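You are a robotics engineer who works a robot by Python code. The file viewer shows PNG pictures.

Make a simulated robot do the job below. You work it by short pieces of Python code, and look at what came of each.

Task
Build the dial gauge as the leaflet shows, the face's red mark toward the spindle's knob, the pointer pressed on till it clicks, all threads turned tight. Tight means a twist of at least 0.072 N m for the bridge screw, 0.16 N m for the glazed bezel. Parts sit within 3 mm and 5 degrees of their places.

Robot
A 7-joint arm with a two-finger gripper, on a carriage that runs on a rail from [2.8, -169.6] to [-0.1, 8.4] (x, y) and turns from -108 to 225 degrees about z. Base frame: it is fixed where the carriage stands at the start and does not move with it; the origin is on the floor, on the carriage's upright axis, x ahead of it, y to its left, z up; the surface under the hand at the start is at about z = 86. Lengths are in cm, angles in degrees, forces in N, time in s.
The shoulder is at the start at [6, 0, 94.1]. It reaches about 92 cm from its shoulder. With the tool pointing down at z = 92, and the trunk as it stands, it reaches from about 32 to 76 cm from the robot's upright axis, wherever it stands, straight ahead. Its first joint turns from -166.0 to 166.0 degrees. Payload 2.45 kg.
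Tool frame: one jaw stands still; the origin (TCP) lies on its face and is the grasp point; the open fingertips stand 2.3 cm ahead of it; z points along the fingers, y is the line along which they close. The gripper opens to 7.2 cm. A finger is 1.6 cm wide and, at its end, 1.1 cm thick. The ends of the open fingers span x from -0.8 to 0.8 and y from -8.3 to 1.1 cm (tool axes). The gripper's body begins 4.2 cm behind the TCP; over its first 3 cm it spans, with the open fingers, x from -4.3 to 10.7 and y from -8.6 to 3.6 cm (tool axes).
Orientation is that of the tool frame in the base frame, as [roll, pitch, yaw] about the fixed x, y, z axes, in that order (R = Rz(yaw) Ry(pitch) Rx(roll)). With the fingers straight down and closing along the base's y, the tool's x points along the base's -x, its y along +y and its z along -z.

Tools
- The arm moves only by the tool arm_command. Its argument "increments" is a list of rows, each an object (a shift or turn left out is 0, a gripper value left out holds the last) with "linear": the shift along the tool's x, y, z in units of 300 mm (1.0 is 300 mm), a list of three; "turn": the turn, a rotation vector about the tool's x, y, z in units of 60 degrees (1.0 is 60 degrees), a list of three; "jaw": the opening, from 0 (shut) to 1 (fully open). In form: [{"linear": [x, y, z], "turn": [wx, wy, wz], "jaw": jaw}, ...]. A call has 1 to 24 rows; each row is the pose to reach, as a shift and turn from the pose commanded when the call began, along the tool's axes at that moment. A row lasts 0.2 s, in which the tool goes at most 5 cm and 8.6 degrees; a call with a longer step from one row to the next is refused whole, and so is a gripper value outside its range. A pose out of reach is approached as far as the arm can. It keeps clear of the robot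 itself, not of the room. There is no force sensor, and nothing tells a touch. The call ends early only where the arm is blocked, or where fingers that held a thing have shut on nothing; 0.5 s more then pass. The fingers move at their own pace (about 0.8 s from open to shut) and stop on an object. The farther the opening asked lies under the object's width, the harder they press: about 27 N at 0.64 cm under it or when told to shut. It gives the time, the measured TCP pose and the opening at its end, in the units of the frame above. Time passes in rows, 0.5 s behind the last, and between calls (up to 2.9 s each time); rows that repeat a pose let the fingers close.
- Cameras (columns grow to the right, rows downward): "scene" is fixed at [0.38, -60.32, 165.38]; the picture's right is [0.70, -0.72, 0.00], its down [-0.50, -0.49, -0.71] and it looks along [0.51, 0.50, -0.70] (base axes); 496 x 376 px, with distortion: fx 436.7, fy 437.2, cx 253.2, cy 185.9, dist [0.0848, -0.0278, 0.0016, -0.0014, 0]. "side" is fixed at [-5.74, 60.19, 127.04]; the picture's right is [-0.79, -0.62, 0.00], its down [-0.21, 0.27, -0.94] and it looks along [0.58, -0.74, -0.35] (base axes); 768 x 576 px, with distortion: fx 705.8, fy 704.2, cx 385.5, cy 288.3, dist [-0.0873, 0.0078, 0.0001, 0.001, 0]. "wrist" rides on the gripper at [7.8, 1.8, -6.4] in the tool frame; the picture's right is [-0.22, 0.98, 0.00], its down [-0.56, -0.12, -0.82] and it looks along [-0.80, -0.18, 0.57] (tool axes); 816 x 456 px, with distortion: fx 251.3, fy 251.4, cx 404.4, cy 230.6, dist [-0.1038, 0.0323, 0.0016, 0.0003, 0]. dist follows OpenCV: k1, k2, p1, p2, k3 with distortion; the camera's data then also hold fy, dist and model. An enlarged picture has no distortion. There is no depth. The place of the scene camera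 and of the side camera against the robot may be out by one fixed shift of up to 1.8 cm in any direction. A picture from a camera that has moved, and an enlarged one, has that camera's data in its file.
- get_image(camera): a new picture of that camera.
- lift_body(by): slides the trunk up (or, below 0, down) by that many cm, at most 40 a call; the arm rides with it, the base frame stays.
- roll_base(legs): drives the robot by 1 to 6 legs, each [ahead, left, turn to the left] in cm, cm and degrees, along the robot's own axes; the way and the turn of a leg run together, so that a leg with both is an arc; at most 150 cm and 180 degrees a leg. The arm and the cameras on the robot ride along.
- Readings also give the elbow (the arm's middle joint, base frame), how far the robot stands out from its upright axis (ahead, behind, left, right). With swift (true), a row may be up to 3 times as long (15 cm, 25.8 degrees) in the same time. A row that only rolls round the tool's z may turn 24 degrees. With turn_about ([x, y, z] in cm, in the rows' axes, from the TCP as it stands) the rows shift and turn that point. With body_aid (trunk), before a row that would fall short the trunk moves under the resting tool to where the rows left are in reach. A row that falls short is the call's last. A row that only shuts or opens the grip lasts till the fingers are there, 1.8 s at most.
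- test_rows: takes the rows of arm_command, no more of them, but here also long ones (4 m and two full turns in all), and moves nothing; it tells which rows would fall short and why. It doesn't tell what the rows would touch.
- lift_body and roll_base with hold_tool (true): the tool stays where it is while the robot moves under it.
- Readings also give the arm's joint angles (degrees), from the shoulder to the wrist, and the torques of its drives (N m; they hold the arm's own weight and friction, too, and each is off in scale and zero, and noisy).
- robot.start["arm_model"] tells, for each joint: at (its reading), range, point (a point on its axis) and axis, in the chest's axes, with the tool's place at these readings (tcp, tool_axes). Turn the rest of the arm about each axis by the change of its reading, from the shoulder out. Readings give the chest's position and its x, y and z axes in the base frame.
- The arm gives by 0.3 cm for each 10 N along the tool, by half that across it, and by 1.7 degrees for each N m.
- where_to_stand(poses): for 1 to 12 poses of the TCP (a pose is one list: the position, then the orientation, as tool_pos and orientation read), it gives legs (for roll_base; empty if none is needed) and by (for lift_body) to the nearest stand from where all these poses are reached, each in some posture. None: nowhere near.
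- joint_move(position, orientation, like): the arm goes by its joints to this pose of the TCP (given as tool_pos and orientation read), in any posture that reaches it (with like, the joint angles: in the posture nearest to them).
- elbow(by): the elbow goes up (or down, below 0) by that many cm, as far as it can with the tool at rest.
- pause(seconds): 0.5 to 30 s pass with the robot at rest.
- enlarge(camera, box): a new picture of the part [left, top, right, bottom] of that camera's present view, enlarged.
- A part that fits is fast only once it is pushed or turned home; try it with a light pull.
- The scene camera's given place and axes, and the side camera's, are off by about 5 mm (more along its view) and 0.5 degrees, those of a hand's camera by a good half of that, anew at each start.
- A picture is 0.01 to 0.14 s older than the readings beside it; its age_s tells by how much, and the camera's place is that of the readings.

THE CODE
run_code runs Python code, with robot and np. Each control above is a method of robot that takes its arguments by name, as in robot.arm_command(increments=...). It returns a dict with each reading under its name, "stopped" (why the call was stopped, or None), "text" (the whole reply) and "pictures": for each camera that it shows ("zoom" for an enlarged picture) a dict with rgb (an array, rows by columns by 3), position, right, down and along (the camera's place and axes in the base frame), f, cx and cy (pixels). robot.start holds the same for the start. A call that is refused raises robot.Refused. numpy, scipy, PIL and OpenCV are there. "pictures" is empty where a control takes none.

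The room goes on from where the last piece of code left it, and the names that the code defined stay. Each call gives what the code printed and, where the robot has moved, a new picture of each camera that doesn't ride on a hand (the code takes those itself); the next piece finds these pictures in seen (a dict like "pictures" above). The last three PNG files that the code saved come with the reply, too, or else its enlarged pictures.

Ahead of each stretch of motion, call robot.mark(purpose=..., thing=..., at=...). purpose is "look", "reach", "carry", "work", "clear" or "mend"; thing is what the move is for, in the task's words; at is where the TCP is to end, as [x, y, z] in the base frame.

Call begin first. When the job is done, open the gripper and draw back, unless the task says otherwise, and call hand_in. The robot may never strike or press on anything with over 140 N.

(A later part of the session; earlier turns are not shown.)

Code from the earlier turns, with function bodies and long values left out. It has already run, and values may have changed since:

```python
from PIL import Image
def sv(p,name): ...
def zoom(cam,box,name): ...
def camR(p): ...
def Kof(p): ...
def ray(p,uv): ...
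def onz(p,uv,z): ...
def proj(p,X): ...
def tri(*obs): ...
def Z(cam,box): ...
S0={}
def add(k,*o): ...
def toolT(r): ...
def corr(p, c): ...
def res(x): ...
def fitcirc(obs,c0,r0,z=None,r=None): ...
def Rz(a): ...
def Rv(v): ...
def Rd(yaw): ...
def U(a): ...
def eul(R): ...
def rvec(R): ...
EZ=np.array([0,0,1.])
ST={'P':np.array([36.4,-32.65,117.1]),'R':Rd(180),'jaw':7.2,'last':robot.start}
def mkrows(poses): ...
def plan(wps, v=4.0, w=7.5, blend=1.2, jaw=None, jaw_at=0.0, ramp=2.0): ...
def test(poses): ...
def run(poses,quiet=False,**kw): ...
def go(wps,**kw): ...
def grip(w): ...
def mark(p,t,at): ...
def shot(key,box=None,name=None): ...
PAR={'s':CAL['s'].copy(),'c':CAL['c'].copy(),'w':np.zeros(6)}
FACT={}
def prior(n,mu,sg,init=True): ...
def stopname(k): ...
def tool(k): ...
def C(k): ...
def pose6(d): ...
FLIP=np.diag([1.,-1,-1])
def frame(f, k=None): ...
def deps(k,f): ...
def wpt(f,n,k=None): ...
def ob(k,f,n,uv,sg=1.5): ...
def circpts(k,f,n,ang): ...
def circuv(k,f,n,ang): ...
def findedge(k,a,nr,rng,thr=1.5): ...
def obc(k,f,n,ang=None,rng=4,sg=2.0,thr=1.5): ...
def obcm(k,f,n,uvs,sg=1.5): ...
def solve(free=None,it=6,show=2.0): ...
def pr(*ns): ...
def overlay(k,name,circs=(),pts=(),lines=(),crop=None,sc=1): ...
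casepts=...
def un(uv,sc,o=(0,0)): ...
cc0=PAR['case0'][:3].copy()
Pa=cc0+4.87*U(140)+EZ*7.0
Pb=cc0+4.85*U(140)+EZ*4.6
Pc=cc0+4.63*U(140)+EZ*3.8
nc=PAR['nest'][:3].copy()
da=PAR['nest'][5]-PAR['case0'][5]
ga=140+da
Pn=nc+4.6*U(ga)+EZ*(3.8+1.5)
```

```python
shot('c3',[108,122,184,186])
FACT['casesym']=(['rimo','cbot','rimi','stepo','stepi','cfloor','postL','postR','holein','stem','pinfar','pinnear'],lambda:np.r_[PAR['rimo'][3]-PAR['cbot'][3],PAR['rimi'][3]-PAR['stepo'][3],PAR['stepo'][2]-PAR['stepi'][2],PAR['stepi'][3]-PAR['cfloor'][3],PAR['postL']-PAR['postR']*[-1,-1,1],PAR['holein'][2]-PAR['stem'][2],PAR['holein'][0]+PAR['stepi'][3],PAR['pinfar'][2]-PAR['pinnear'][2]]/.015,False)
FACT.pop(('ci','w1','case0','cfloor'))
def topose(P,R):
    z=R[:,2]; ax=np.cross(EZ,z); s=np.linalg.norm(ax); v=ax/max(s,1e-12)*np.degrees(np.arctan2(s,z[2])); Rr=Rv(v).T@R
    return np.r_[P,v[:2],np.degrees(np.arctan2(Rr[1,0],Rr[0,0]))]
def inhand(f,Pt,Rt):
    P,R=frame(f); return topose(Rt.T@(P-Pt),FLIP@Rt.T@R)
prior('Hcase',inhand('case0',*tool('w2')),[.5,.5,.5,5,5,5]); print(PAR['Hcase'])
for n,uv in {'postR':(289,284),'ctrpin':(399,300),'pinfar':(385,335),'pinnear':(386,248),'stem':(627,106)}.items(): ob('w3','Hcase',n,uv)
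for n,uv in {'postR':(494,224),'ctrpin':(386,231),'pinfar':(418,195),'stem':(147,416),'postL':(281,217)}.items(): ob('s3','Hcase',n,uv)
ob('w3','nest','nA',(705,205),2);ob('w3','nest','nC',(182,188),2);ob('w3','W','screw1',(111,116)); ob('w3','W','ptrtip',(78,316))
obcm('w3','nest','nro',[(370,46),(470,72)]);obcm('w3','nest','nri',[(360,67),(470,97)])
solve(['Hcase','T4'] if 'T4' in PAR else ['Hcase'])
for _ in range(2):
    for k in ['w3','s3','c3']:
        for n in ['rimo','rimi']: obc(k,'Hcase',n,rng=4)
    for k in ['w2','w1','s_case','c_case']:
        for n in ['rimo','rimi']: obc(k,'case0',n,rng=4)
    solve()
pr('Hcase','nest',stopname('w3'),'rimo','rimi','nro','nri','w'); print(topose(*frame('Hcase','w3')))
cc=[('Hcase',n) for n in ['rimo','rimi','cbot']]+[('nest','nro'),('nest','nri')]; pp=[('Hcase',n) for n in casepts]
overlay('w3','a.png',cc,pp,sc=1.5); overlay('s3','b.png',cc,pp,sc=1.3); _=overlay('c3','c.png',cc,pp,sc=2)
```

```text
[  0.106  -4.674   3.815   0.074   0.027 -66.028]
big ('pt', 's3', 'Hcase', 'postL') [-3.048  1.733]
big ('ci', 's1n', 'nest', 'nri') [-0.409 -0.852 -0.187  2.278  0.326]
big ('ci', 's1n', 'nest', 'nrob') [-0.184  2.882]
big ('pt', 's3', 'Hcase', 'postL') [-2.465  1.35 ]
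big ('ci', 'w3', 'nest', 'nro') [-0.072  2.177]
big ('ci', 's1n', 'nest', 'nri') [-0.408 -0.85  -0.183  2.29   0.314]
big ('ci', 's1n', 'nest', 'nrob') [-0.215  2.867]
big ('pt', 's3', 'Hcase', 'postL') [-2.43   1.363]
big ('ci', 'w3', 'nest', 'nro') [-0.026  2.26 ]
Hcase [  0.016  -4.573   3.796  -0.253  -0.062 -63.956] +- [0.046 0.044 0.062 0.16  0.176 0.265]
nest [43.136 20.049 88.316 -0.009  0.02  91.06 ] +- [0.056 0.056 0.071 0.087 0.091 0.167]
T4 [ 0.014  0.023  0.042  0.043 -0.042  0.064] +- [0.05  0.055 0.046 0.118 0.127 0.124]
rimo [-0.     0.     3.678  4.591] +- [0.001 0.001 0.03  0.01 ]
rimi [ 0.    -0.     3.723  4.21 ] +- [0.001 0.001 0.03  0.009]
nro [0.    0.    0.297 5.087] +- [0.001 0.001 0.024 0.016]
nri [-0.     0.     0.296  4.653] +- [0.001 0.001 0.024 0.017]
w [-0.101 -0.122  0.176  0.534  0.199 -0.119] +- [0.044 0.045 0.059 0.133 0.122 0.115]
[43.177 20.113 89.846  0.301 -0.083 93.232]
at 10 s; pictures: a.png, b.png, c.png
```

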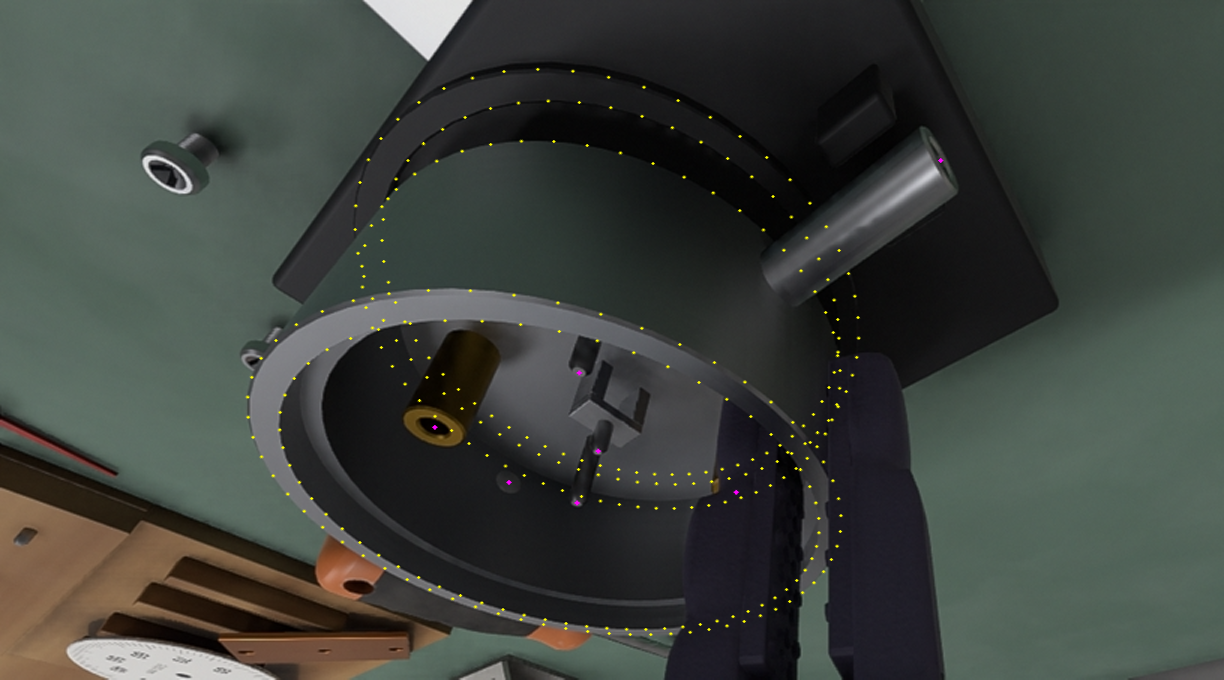

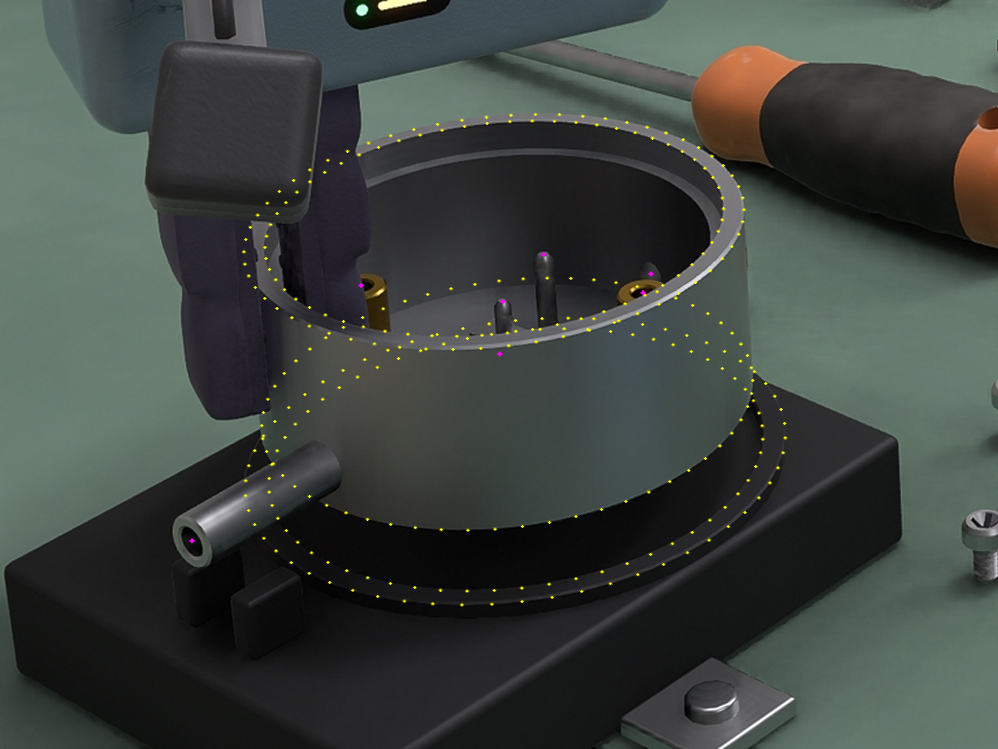

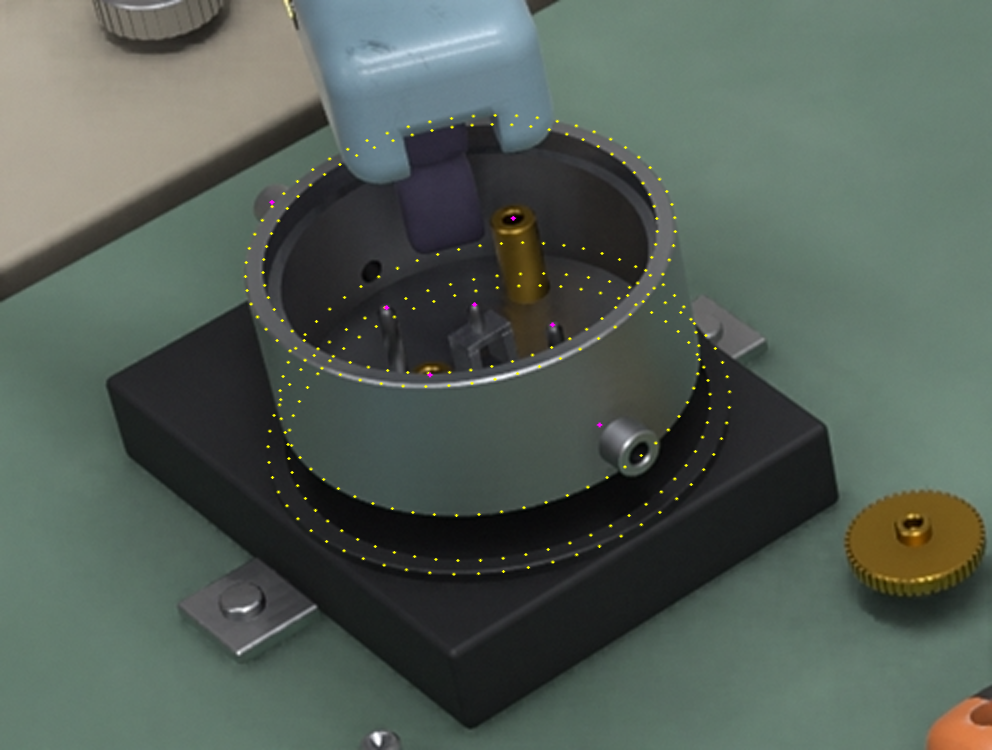

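```python
FACT.pop(('pt','s3','Hcase','postL'))
def cmd_for(f,k,Pw,Rw):
    # commanded tool pose that brings held frame f to (Pw,Rw), keeping the deviation seen in view k
    Ph,Rh=pose6(PAR[f]); Rt=Rw@(FLIP@Rh).T; Pt=Pw-Rt@Ph; d=PAR[stopname(k)]
    return Pt-d[:3],Rv(d[3:]).T@Rt
Pn,Rn=frame('nest')
a=cmd_for('Hcase','w3',Pn+EZ*0.8,Rn); b=cmd_for('Hcase','w3',Pn-EZ*0.12,Rn)
mark('carry','case',b[0])
go([(a[0],a[1],.6),(b[0],b[1],.35)],ramp=1)
shot('w4',[150,40,500,290]); shot('s4',[160,360,330,490]); shot('c4',[108,122,184,186])
cc=[('nest',n) for n in ['rimo','rimi','nro']]; pp=[('nest',n) for n in casepts]
overlay('w4','a.png',cc,pp,sc=1.3); overlay('s4','b.png',cc,pp,sc=1.3); _=overlay('c4','c.png',cc,pp,sc=1.6)
```

```text
cmd [45.073 24.182 91.929] err [0.067 0.068 0.311] [-0.272 -0.174 -0.052] w 0.75 q [-18.3, 24.7, 17.9, 109.2, -25.5, 56.0, 51.9] tq [-2.26, -18.83, 3.89, -9.68, -0.09, 0.07, 0.23] n 5
at 11 s; pictures: scene, side, a.png, b.png, c.png
```

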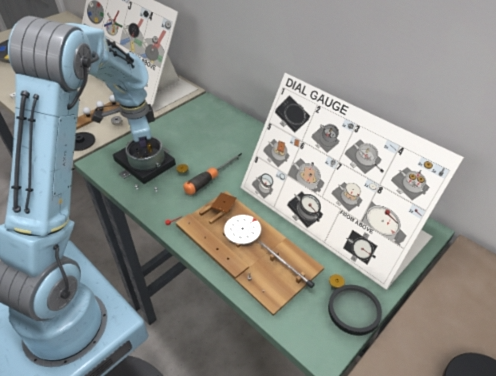

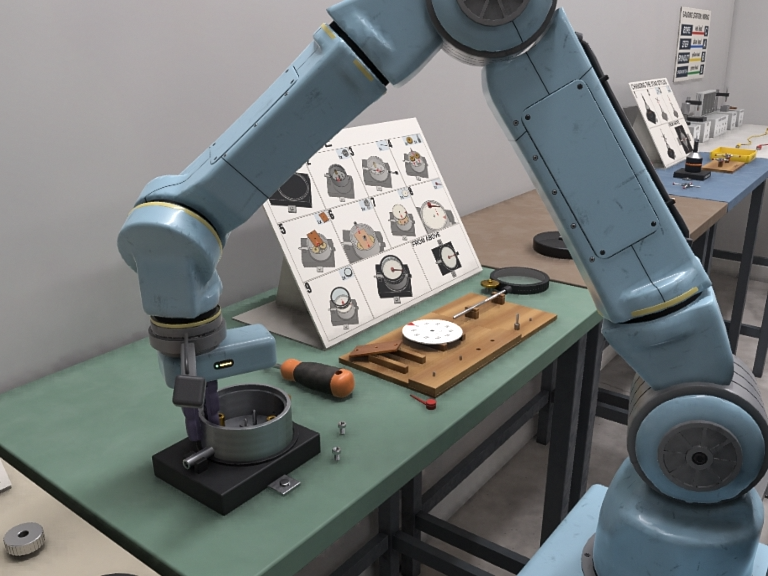

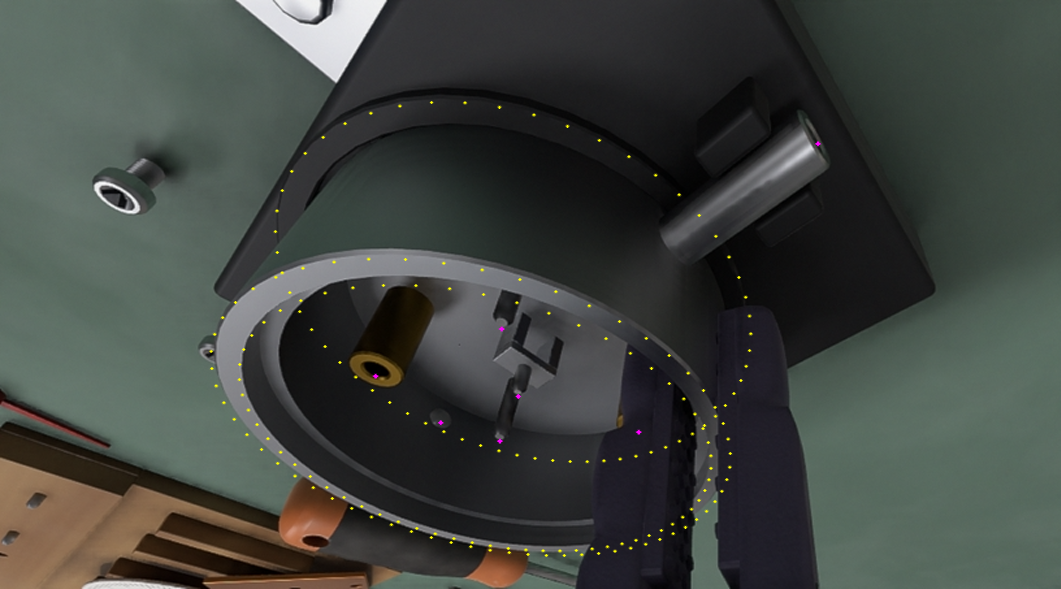

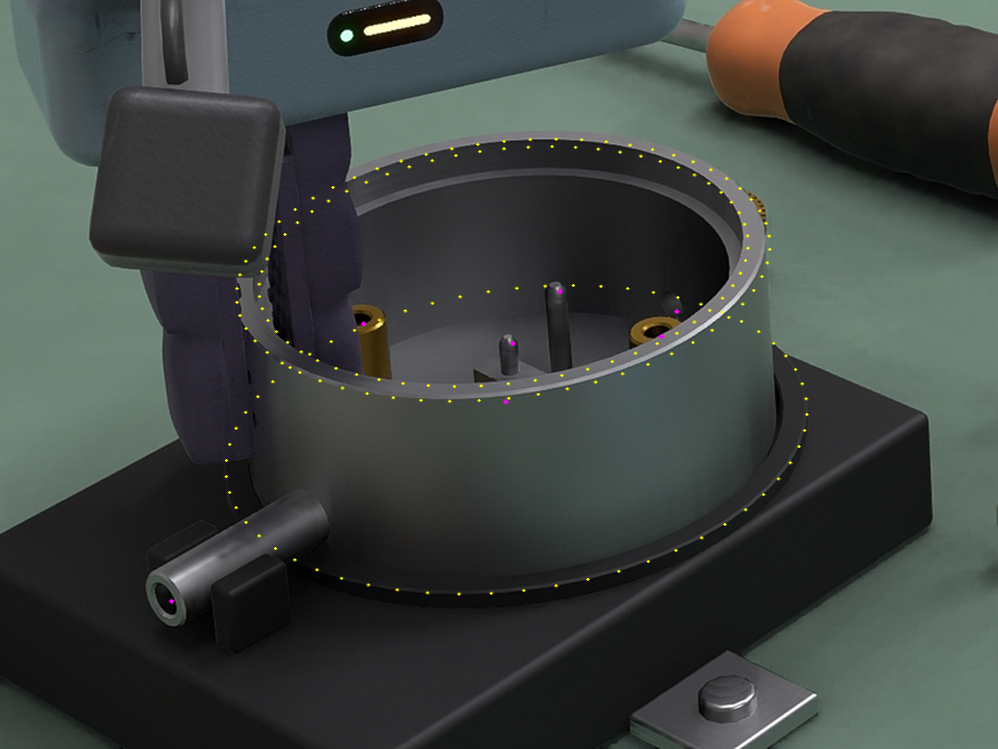

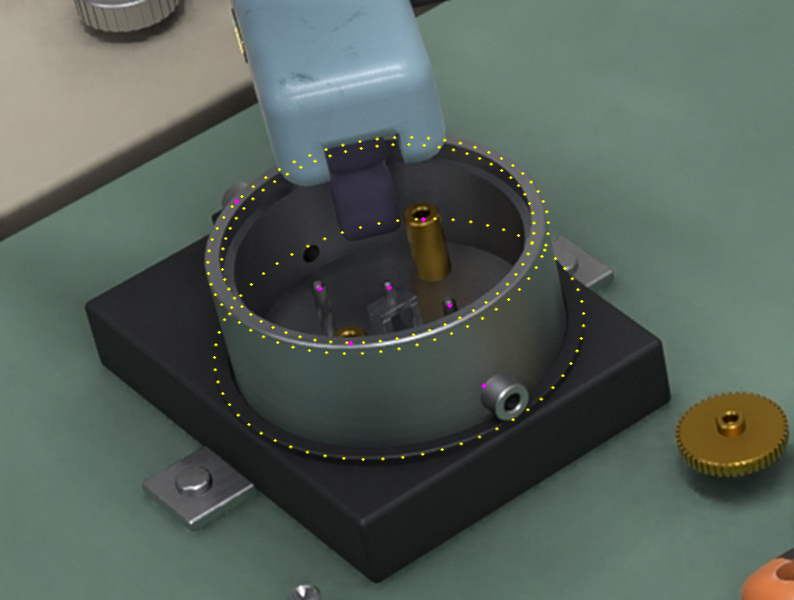

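```python
prior('case1',PAR['nest']+[0,.07,.1,0,0,0],[.5,.5,.5,3,3,3])
prior(stopname('w4'),[0,0,.25,0,0,0],[.15]*3+[.4]*3)
for n,uv in {'postR':(377,369),'ctrpin':(518,391),'pinfar':(500,436),'pinnear':(501,322),'stem':(814,138)}.items(): ob('w4','case1',n,un(uv,1.3))
for n,uv in {'postR':(655,329),'ctrpin':(508,336),'pinfar':(555,283),'stem':(166,598)}.items(): ob('s4','case1',n,un(uv,1.3))
for n,uv in {'postL':(422,213),'ctrpin':(387,284),'pinfar':(449,299),'pinnear':(319,283)}.items(): ob('c4','case1',n,un(uv,1.6))
prior('boss',(-5.3,0,.83),[.5,.005,.03]); ob('c4','case1','boss',un((512,402),1.6)); ob('c3','Hcase','boss',un((637,454),2))
ob('w4','nest','nA',un((934,292),1.3),2);ob('w4','nest','nC',un((215,291),1.3),2);ob('w4','W','screw1',un((117,197),1.3)); ob('w4','W','ptrtip',un((109,445),1.3))
solve(['case1','boss',stopname('w4')])
for _ in range(2):
    for k in ['w4','s4','c4']:
        for n in ['rimo','rimi']: obc(k,'case1',n,rng=4)
    obc('w4','nest','nro',np.arange(20,130,6),rng=3,thr=.7)
    solve(['case1','boss',stopname('w4')])
pr('case1','nest','boss',stopname('w4')); print(inhand('case1',*tool('w4')),PAR['Hcase'])
def gam(im,g=.5): return (255*(np.asarray(im)/255.)**g).astype(np.uint8)
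p=Z('wrist',[300,60,450,170]); Image.fromarray(gam(p['rgb'])).save('a.png')
p=Z('wrist',[220,70,340,170]); Image.fromarray(gam(p['rgb'])).save('b.png')
Image.fromarray(gam(S0['s4']['rgb'])).save('c.png')
```

```text
case1 [43.179 20.106 88.46  -0.492 -0.42  91.113] +- [0.011 0.011 0.008 0.108 0.111 0.21 ]
nest [43.136 20.049 88.316 -0.009  0.02  91.06 ] +- [0.056 0.056 0.071 0.087 0.091 0.167]
boss [-5.261  0.     0.823] +- [0.068 0.005 0.029]
T5 [ 0.038  0.115  0.291 -0.186 -0.105  0.056] +- [0.015 0.017 0.021 0.123 0.153 0.117]
[ -0.007  -4.584   3.796  -0.183   0.386 -63.896] [  0.016  -4.573   3.796  -0.253  -0.062 -63.956]
at 11 s; pictures: a.png, b.png, c.png
```

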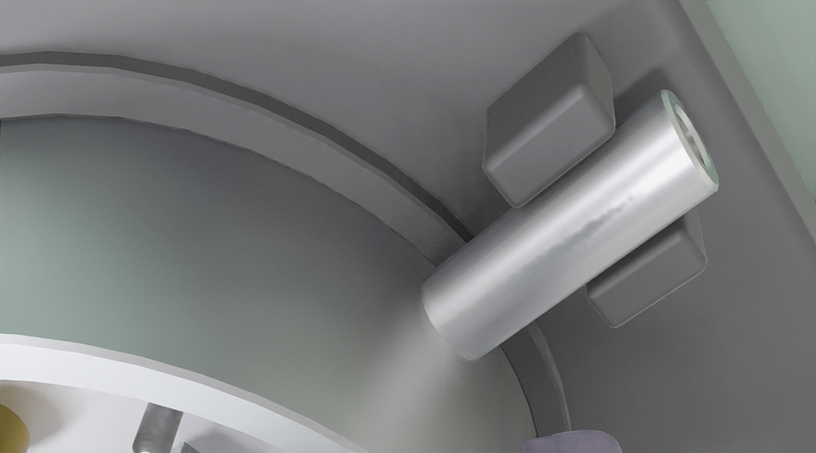

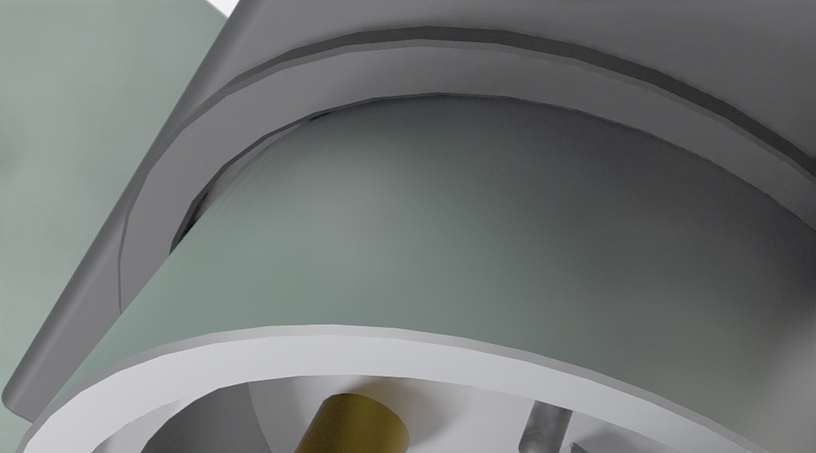

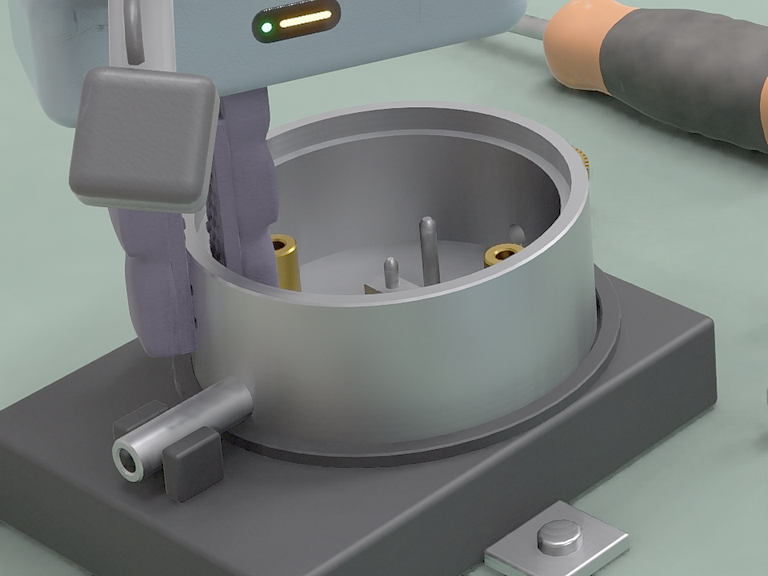

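```python
def refit_case(name,tag,init,wrist=False):
    shot('s'+tag,[160,360,330,490]); shot('c'+tag,[108,122,184,186])
    prior(name,init,[.5,.5,.5,3,3,.5]); PAR[name]=np.array(init,float)
    for rng in (8,4,3):
        for k in ['s'+tag,'c'+tag]:
            for n in ['rimo','rimi']: obc(k,name,n,rng=rng if k[0]=='s' else rng*.6)
        solve([name])
    pr(name)
Pp=ST['P']+[0.02,0.05,-0.35]
mark('work','case',Pp)
go([(Pp,None,.2)],ramp=1)
refit_case('case2','5',PAR['case1']-[0,0,.05,0,0,0])
cc=[('case2',n) for n in ['rimo','rimi']]; pp=[('case2',n) for n in casepts]
overlay('s5','b.png',cc,pp,sc=1.3); _=overlay('c5','c.png',cc,pp,sc=1.6)
```

```text
cmd [45.093 24.232 91.579] err [0.057 0.048 0.651] [-0.411  0.001  0.047] w 0.75 q [-18.5, 24.9, 17.8, 108.9, -25.7, 56.4, 51.9] tq [-1.95, -12.82, 4.3, -7.41, 0.16, -0.61, 0.25] n 3
case2 [43.163 20.11  88.489 -0.992 -0.305 91.107] +- [0.015 0.014 0.009 0.132 0.13  0.5  ]
at 12 s; pictures: scene, side, b.png, c.png
```

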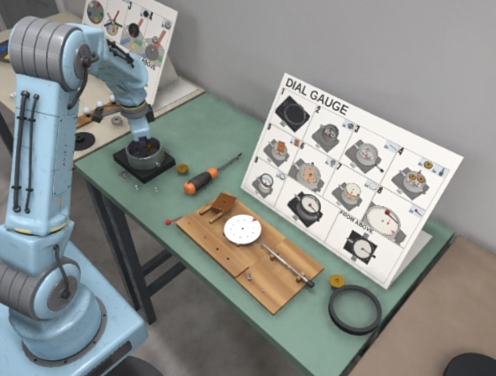

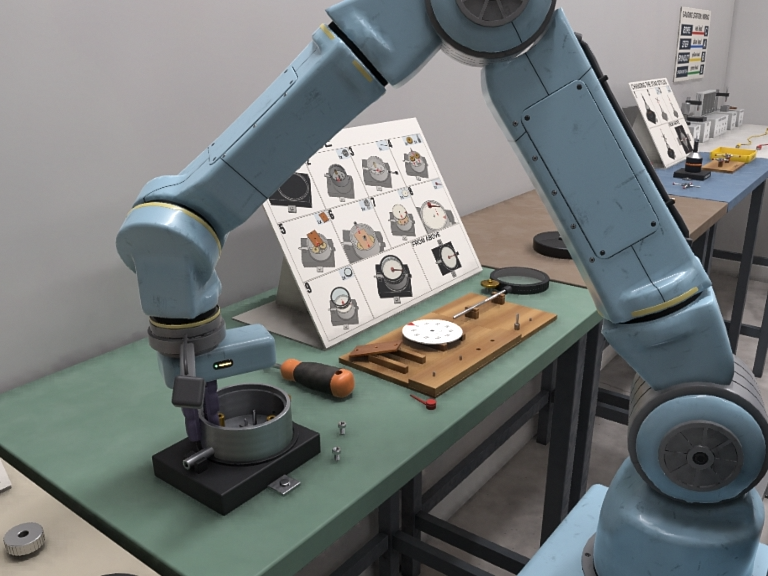

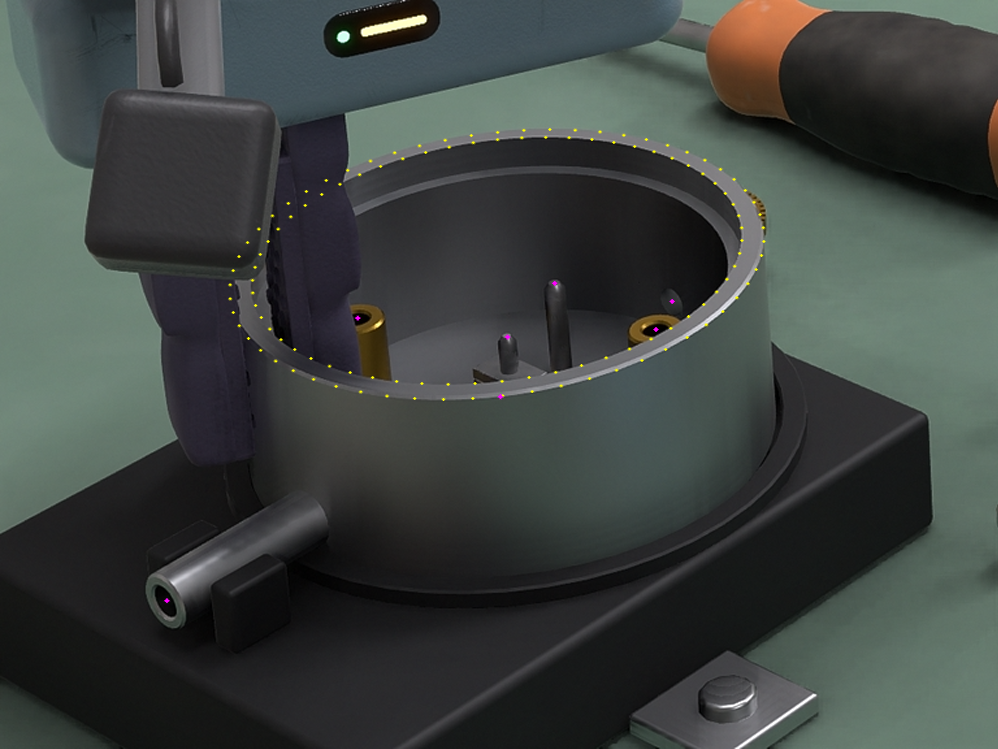

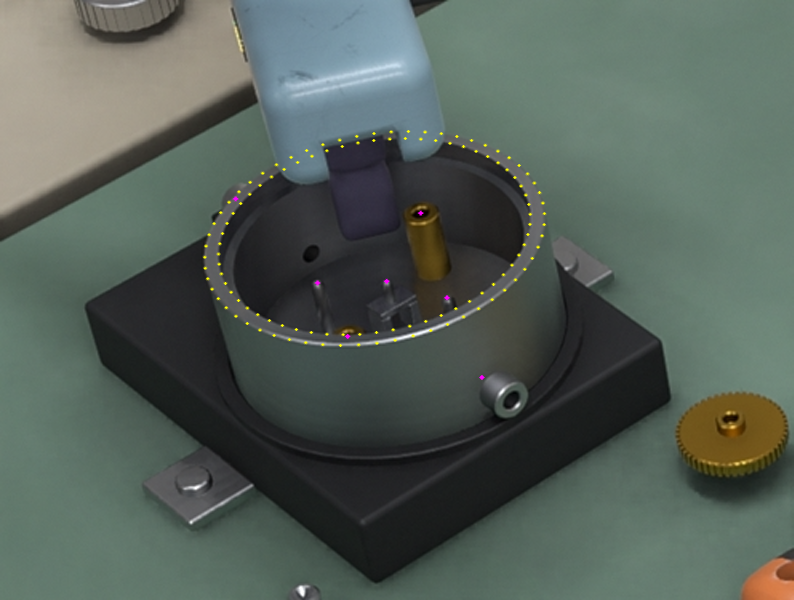

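```python
def cylsil(k,f,A,B,r,ts):
    cam=C(k); A=wpt(f,A,k);B=wpt(f,B,k); d=(B-A)/np.linalg.norm(B-A); o=cam['position']; out=[]
    e=(o-A)-d*((o-A)@d); D=np.linalg.norm(e); e/=D; s=np.cross(d,e); c=r/D
    for sg in(1,-1):
        off=r*(c*e+sg*np.sqrt(1-c*c)*s); X=A+np.outer(ts,B-A)+off; a=proj(cam,X); t=proj(cam,X+d*.01)-a; t/=np.linalg.norm(t,axis=1)[:,None]
        out.append((a,np.c_[t[:,1],-t[:,0]]))
    return np.vstack([o_[0] for o_ in out]),np.vstack([o_[1] for o_ in out])
def obcyl(k,f,A,B,rn,n=6,rng=4,sg=2.,thr=1.5,tag=''):
    ts=np.linspace(0,1,n); a,nr=cylsil(k,f,A,B,PAR[rn][0],ts); e=findedge(k,a,nr,rng,thr); ok=np.isfinite(e)
    if ok.sum()<2: FACT.pop(('cy',k,f,rn+tag),None); return
    pts=(a+e[:,None]*nr)[ok]; nn=nr[ok]
    FACT['cy',k,f,rn+tag]=(deps(k,f)+[rn],lambda:((cylsil(k,f,A,B,PAR[rn][0],ts)[0][ok]-pts)*nn).sum(1)/sg,True)
def obline(k,f,A,B,uvs,sg=1.5,tag=''):
    uvs=np.array(uvs,float).reshape(-1,2)
    def fn():
        a,b=proj(C(k),np.array([wpt(f,A,k),wpt(f,B,k)])); t=(b-a)/np.linalg.norm(b-a); return (uvs-a)@np.array([t[1],-t[0]])/sg
    FACT['li',k,f,str(A)+str(B)+tag]=(deps(k,f)+[x for x in (A,B) if isinstance(x,str)],fn,True)
def T3(*o): return tri(*[(C(k),uv) for k,uv in o])
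solve(show=3.5)
print(T3(('s_far',(400,234)),('w_bez',(510,168)),('c_far',(249,185)))); pr('sptip','gear2','gear1','pinion','trayc','trayd','facec','screw1','screw2','ptr')
shot('s5sp',[445,278,525,328],'a.png'); shot('c5sp',[252,238,324,292]); _=overlay('c5sp','b.png',sc=2)
shot('s5bz',[480,255,560,305],'c.png')
```

```text
(array([ 43.661, -34.693,  88.328]), array([0.086, 0.08 , 0.019]))
sptip [ 44.22  -19.755  88.166] +- [0.082 0.079 0.079]
gear2 [ 48.595 -37.8    87.891] +- [0.112 0.097 0.099]
gear1 [47.846 11.455 87.913] +- [0.066 0.067 0.077]
pinion [ 36.524 -24.53   89.18 ] +- [0.095 0.116 0.088]
trayc [ 34.346 -33.284  86.711] +- [0.106 0.128 0.098]
trayd [ 49.739 -33.691  86.684] +- [0.109 0.092 0.096]
facec [ 44.345 -14.598  87.92 ] +- [0.077 0.074 0.08 ]
screw1 [35.892 14.717 87.189] +- [0.058 0.078 0.08 ]
screw2 [38.821 10.582 87.158] +- [0.094 0.099 0.097]
ptr [34.37   0.172 86.7  ] +- [0.079 0.092 0.085]
at 12 s; pictures: a.png, b.png, c.png
```

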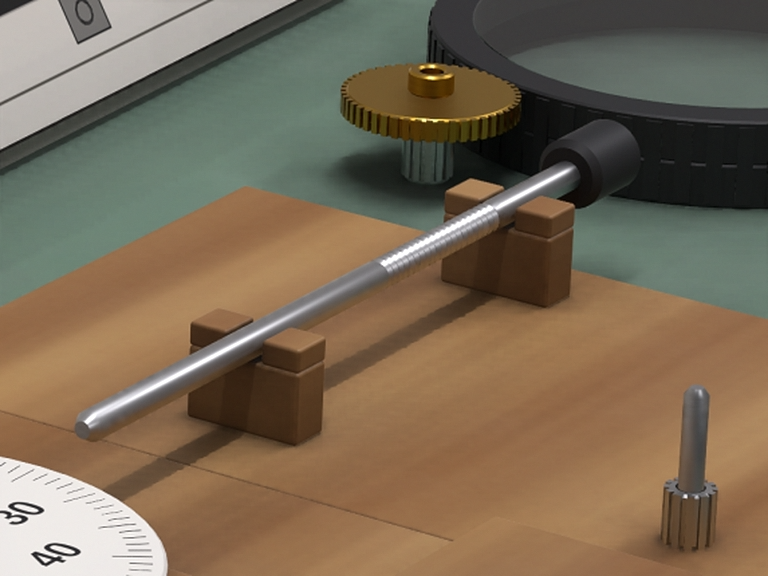

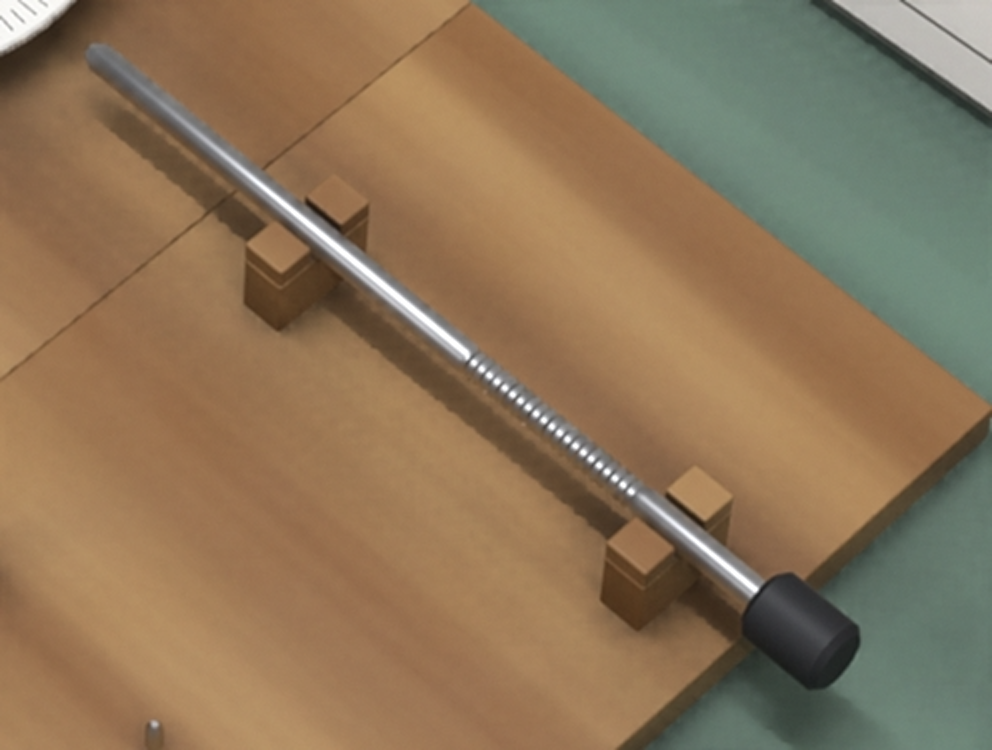

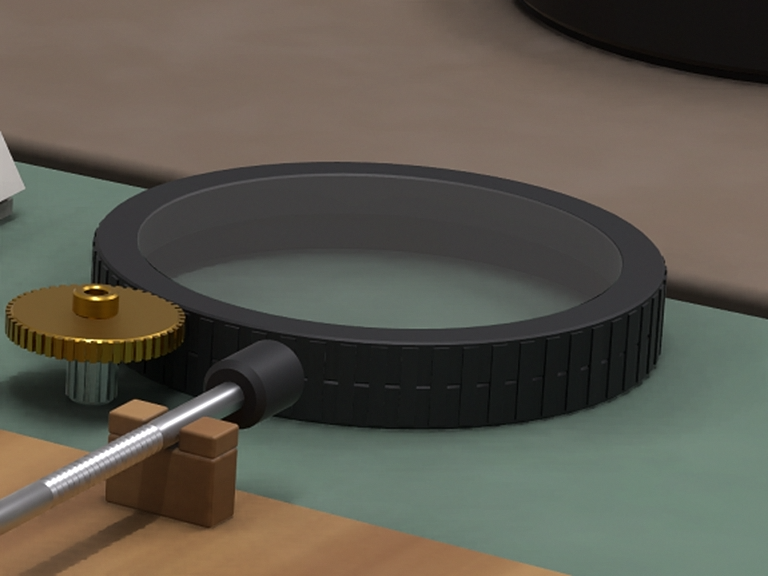

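```python
for k in list(FACT):
    if k[0]=='pt' and k[3]=='sptip': FACT.pop(k)
prior('sp0',[43.66,-34.05,88.15,0,0,87.8],[1,1,1,.3,.3,3]); prior('sptp',(14.3,0,0),[1,.002,.002]); prior('knend',(-1.4,0,0),[.3,.002,.002]); prior('rsp',[.25],[.02]); prior('rkn',[.7],[.1]); prior('kn0',(0,0,0),[.002]*3)
ob('s5sp','sp0','sptp',(83,428)); ob('w_face','sp0','sptp',(211,254),2); ob('c5sp','sp0','sptp',un((92,52),2),2); ob('c5sp','sp0','knend',un((834,663),2)); ob('w_bez','sp0','kn0',(533,164),2); ob('w_bez','sp0','knend',(485,172),2)
solve(['sp0','sptp','knend'])
for _ in range(2):
    for k in ['s5sp','c5sp']: obcyl(k,'sp0',(6.5,0,0),(13.5,0,0),'rsp',10,5); obcyl(k,'sp0',(-1.1,0,0),(-.3,0,0),'rkn',3,5)
    obcyl('w_bez','sp0',(-1.1,0,0),(-.3,0,0),'rkn',3,4); obcyl('w_bez','sp0',(.3,0,0),(8,0,0),'rsp',8,3)
    solve(['sp0','sptp','knend','rsp','rkn'])
pr('sp0','sptp','knend','rsp','rkn')
P_,R_=frame('sp0'); ysp=PAR['sp0'][5]
Pk=P_+R_@np.array([-.85,-.95,0])+EZ*5.3
out=U(ga)
mark('clear','case',ST['P']+EZ*5)
P1=ST['P']+[0.02,0.03,.6]
run([(ST['P']+(P1-ST['P'])*.6,ST['R'],None),(P1,ST['R'],None),(P1,ST['R'],1.9)])
mark('reach','spindle',Pk-EZ*3.5)
ps=plan([(P1+out*.2+EZ*.6,None,1),(P1+out*.2+EZ*5,None,2.5),(np.array([44.5,-25,97]),Rd(ysp+8),4.5),(Pk,Rd(ysp),2.5)])
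print(len(ps),test(ps)); run(ps)
shot('w6',[250,20,520,220],'a.png'); shot('s6',[445,250,545,328],'b.png')
```

```text
big ('pt', 'c5sp', 'sp0', 'knend') [ 2.395 -0.24 ]
big ('cy', 'c5sp', 'sp0', 'rsp') [-0.445 -0.425  2.166  2.063  2.086  2.107  2.129  2.151]
big ('pt', 'c5sp', 'sp0', 'knend') [ 2.547 -0.259]
big ('cy', 'c5sp', 'sp0', 'rsp') [-0.377 -0.373  2.085  2.089  2.093  2.097  2.101  2.106]
sp0 [ 43.814 -33.957  88.167   0.032  -0.001  88.501] +- [0.021 0.061 0.025 0.14  0.3   0.133]
sptp [14.158 -0.     0.   ] +- [0.071 0.002 0.002]
knend [-1.482  0.    -0.   ] +- [0.075 0.002 0.002]
rsp [0.247] +- [0.006]
rkn [0.603] +- [0.011]
cmd [45.113 24.262 92.179] err [ 0.057  0.138 -0.179] [-0.32  -0.041  0.148] w 1.86 q [-18.5, 24.9, 17.8, 109.0, -25.5, 56.1, 51.9] tq [-0.64, -21.7, 4.02, -10.71, -0.06, -0.04, 0.25] n 3
20 every row is in reach
cmd [ 44.742 -34.831  93.467] err [-0.042  0.211 -0.037] [-0.2    0.005  0.099] w 1.86 q [35.4, 30.0, -9.1, 95.9, -11.7, 63.6, 27.7] tq [-0.9, -25.16, 0.31, -11.45, -0.12, -0.1, 0.3] n 20
at 17 s; pictures: scene, side, a.png, b.png
```

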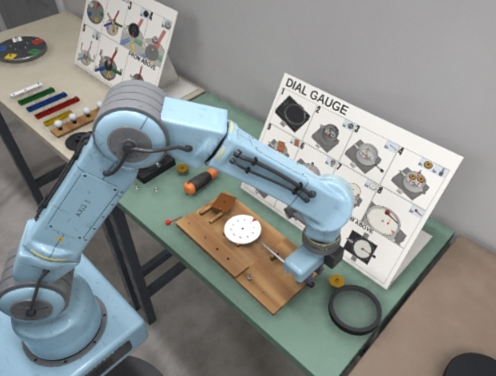

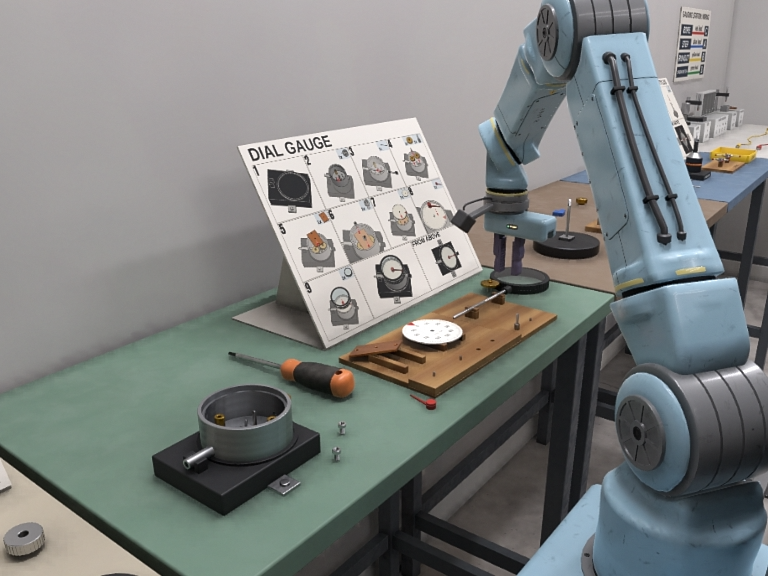

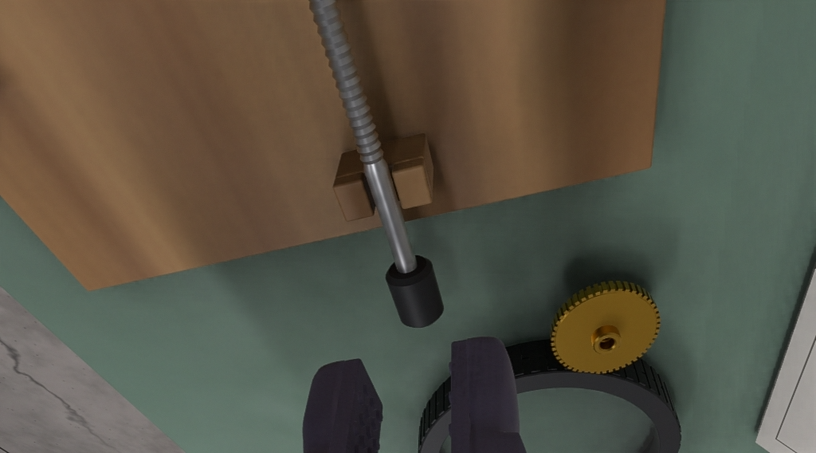

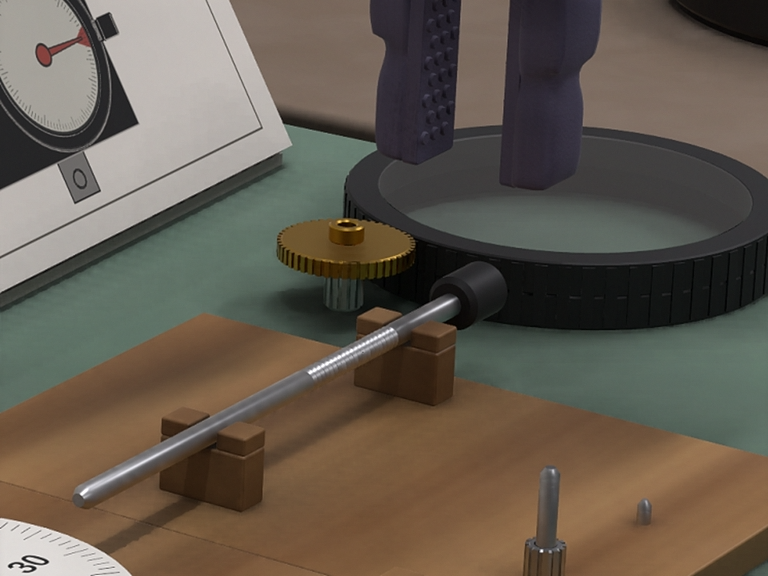

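```python
shot('w6b',[385,130,525,262],'c.png')
FACT.pop(('cy','c5sp','sp0','rsp'))
ob('w6','W','trayd',(651,168)); ob('w6','W','trayc',(88,291)); ob('w6','W','gear2',(607,342)); ob('w6','T','fixA',(451,342),2); ob('s6','T','fixA',(416,165),2); ob('s6','T','fixB',(453,147),2); ob('s6','W','gear2',(346,224)); ob('s6','W','trayd',(204,314))
ob('w6','sp0','kn0',(407,266),2); ob('s6','sp0','sptp',(80,499))
solve(show=3)
for _ in range(2):
    obcyl('w6','sp0',(-1.1,0,0),(-.3,0,0),'rkn',3,4); obcyl('w6','sp0',(.3,0,0),(2.2,0,0),'rsp',5,4); solve(show=3)
pr('sp0','sptp','knend','rsp','rkn',stopname('w6'),'w','s','c','gear2')
ll=[('sp0',(-1.5,0,0),'sptp')]
overlay('w6','a.png',lines=ll,pts=[('sp0','kn0'),('sp0','knend')]); _=overlay('c5sp','b.png',lines=ll,pts=[('sp0','kn0'),('sp0','knend')],sc=2)
```

```text
sp0 [ 43.749 -33.949  88.209  -0.008   0.     88.451] +- [0.058 0.068 0.06  0.136 0.3   0.15 ]
sptp [14.116 -0.     0.   ] +- [0.063 0.002 0.002]
knend [-1.496  0.    -0.   ] +- [0.069 0.002 0.002]
rsp [0.248] +- [0.006]
rkn [0.6] +- [0.01]
T8 [ 0.029  0.013 -0.028 -0.008 -0.013  0.013] +- [0.057 0.057 0.052 0.147 0.141 0.136]
w [-0.122 -0.126  0.157  0.533  0.195 -0.118] +- [0.035 0.04  0.048 0.122 0.113 0.102]
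s [0.181 0.236 0.478 0.253 0.028 0.246] +- [0.15  0.146 0.12  0.087 0.09  0.074]
c [ 0.564  0.308  0.473 -0.383 -0.202 -0.242] +- [0.198 0.187 0.19  0.098 0.107 0.088]
gear2 [ 48.524 -37.806  87.935] +- [0.069 0.075 0.071]
at 17 s; pictures: c.png, a.png, b.png
```

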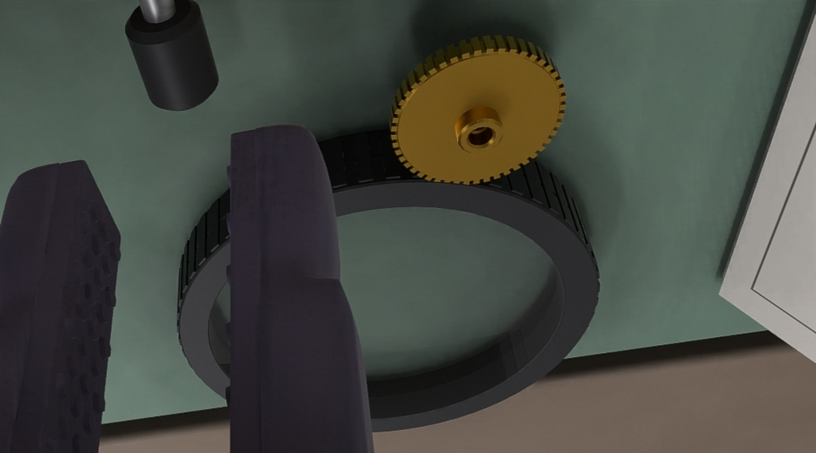

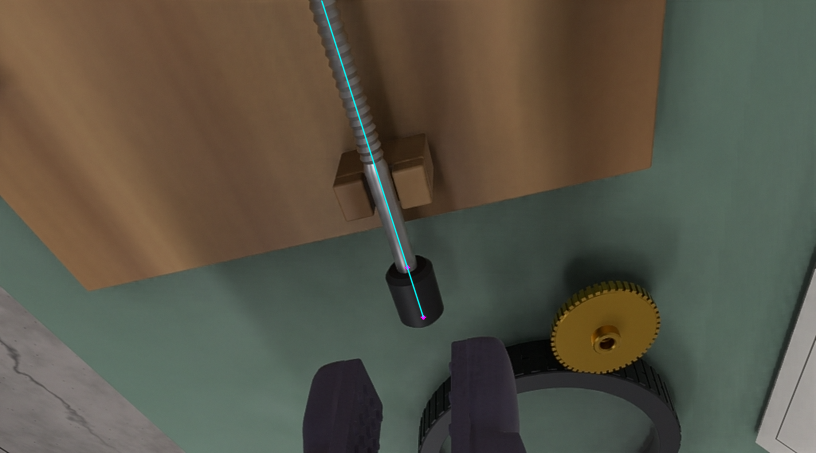

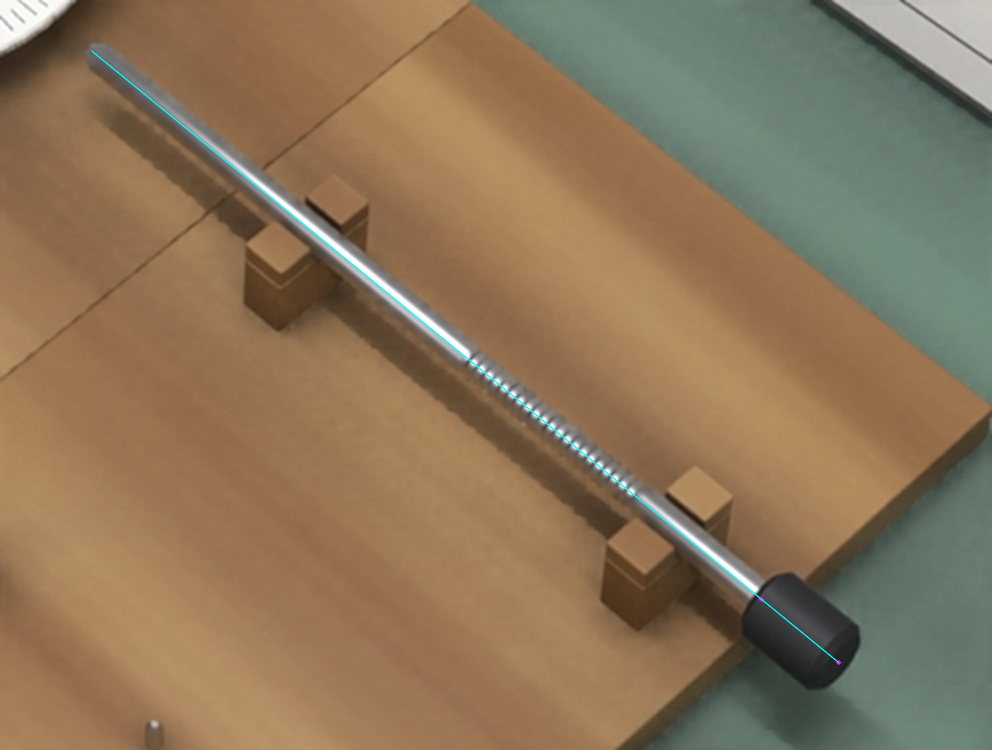

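```python
shot('s6d',[270,345,365,410],'a.png'); shot('c6d',[176,145,246,202]); overlay('c6d','b.png',sc=2)
shot('s6c',[160,360,330,490]); prior('case3',PAR['case1']*[1,1,1,0,0,1],[.5,.5,.5,.3,.3,.5])
for n in ['rimo','rimi']: obc('s6c','case3',n,rng=6)
_=overlay('s6c','c.png',[('case3',n) for n in ['rimo','rimi']],[('case3',n) for n in casepts],sc=1.3)
```

```text
at 17 s; pictures: a.png, b.png, c.png
```

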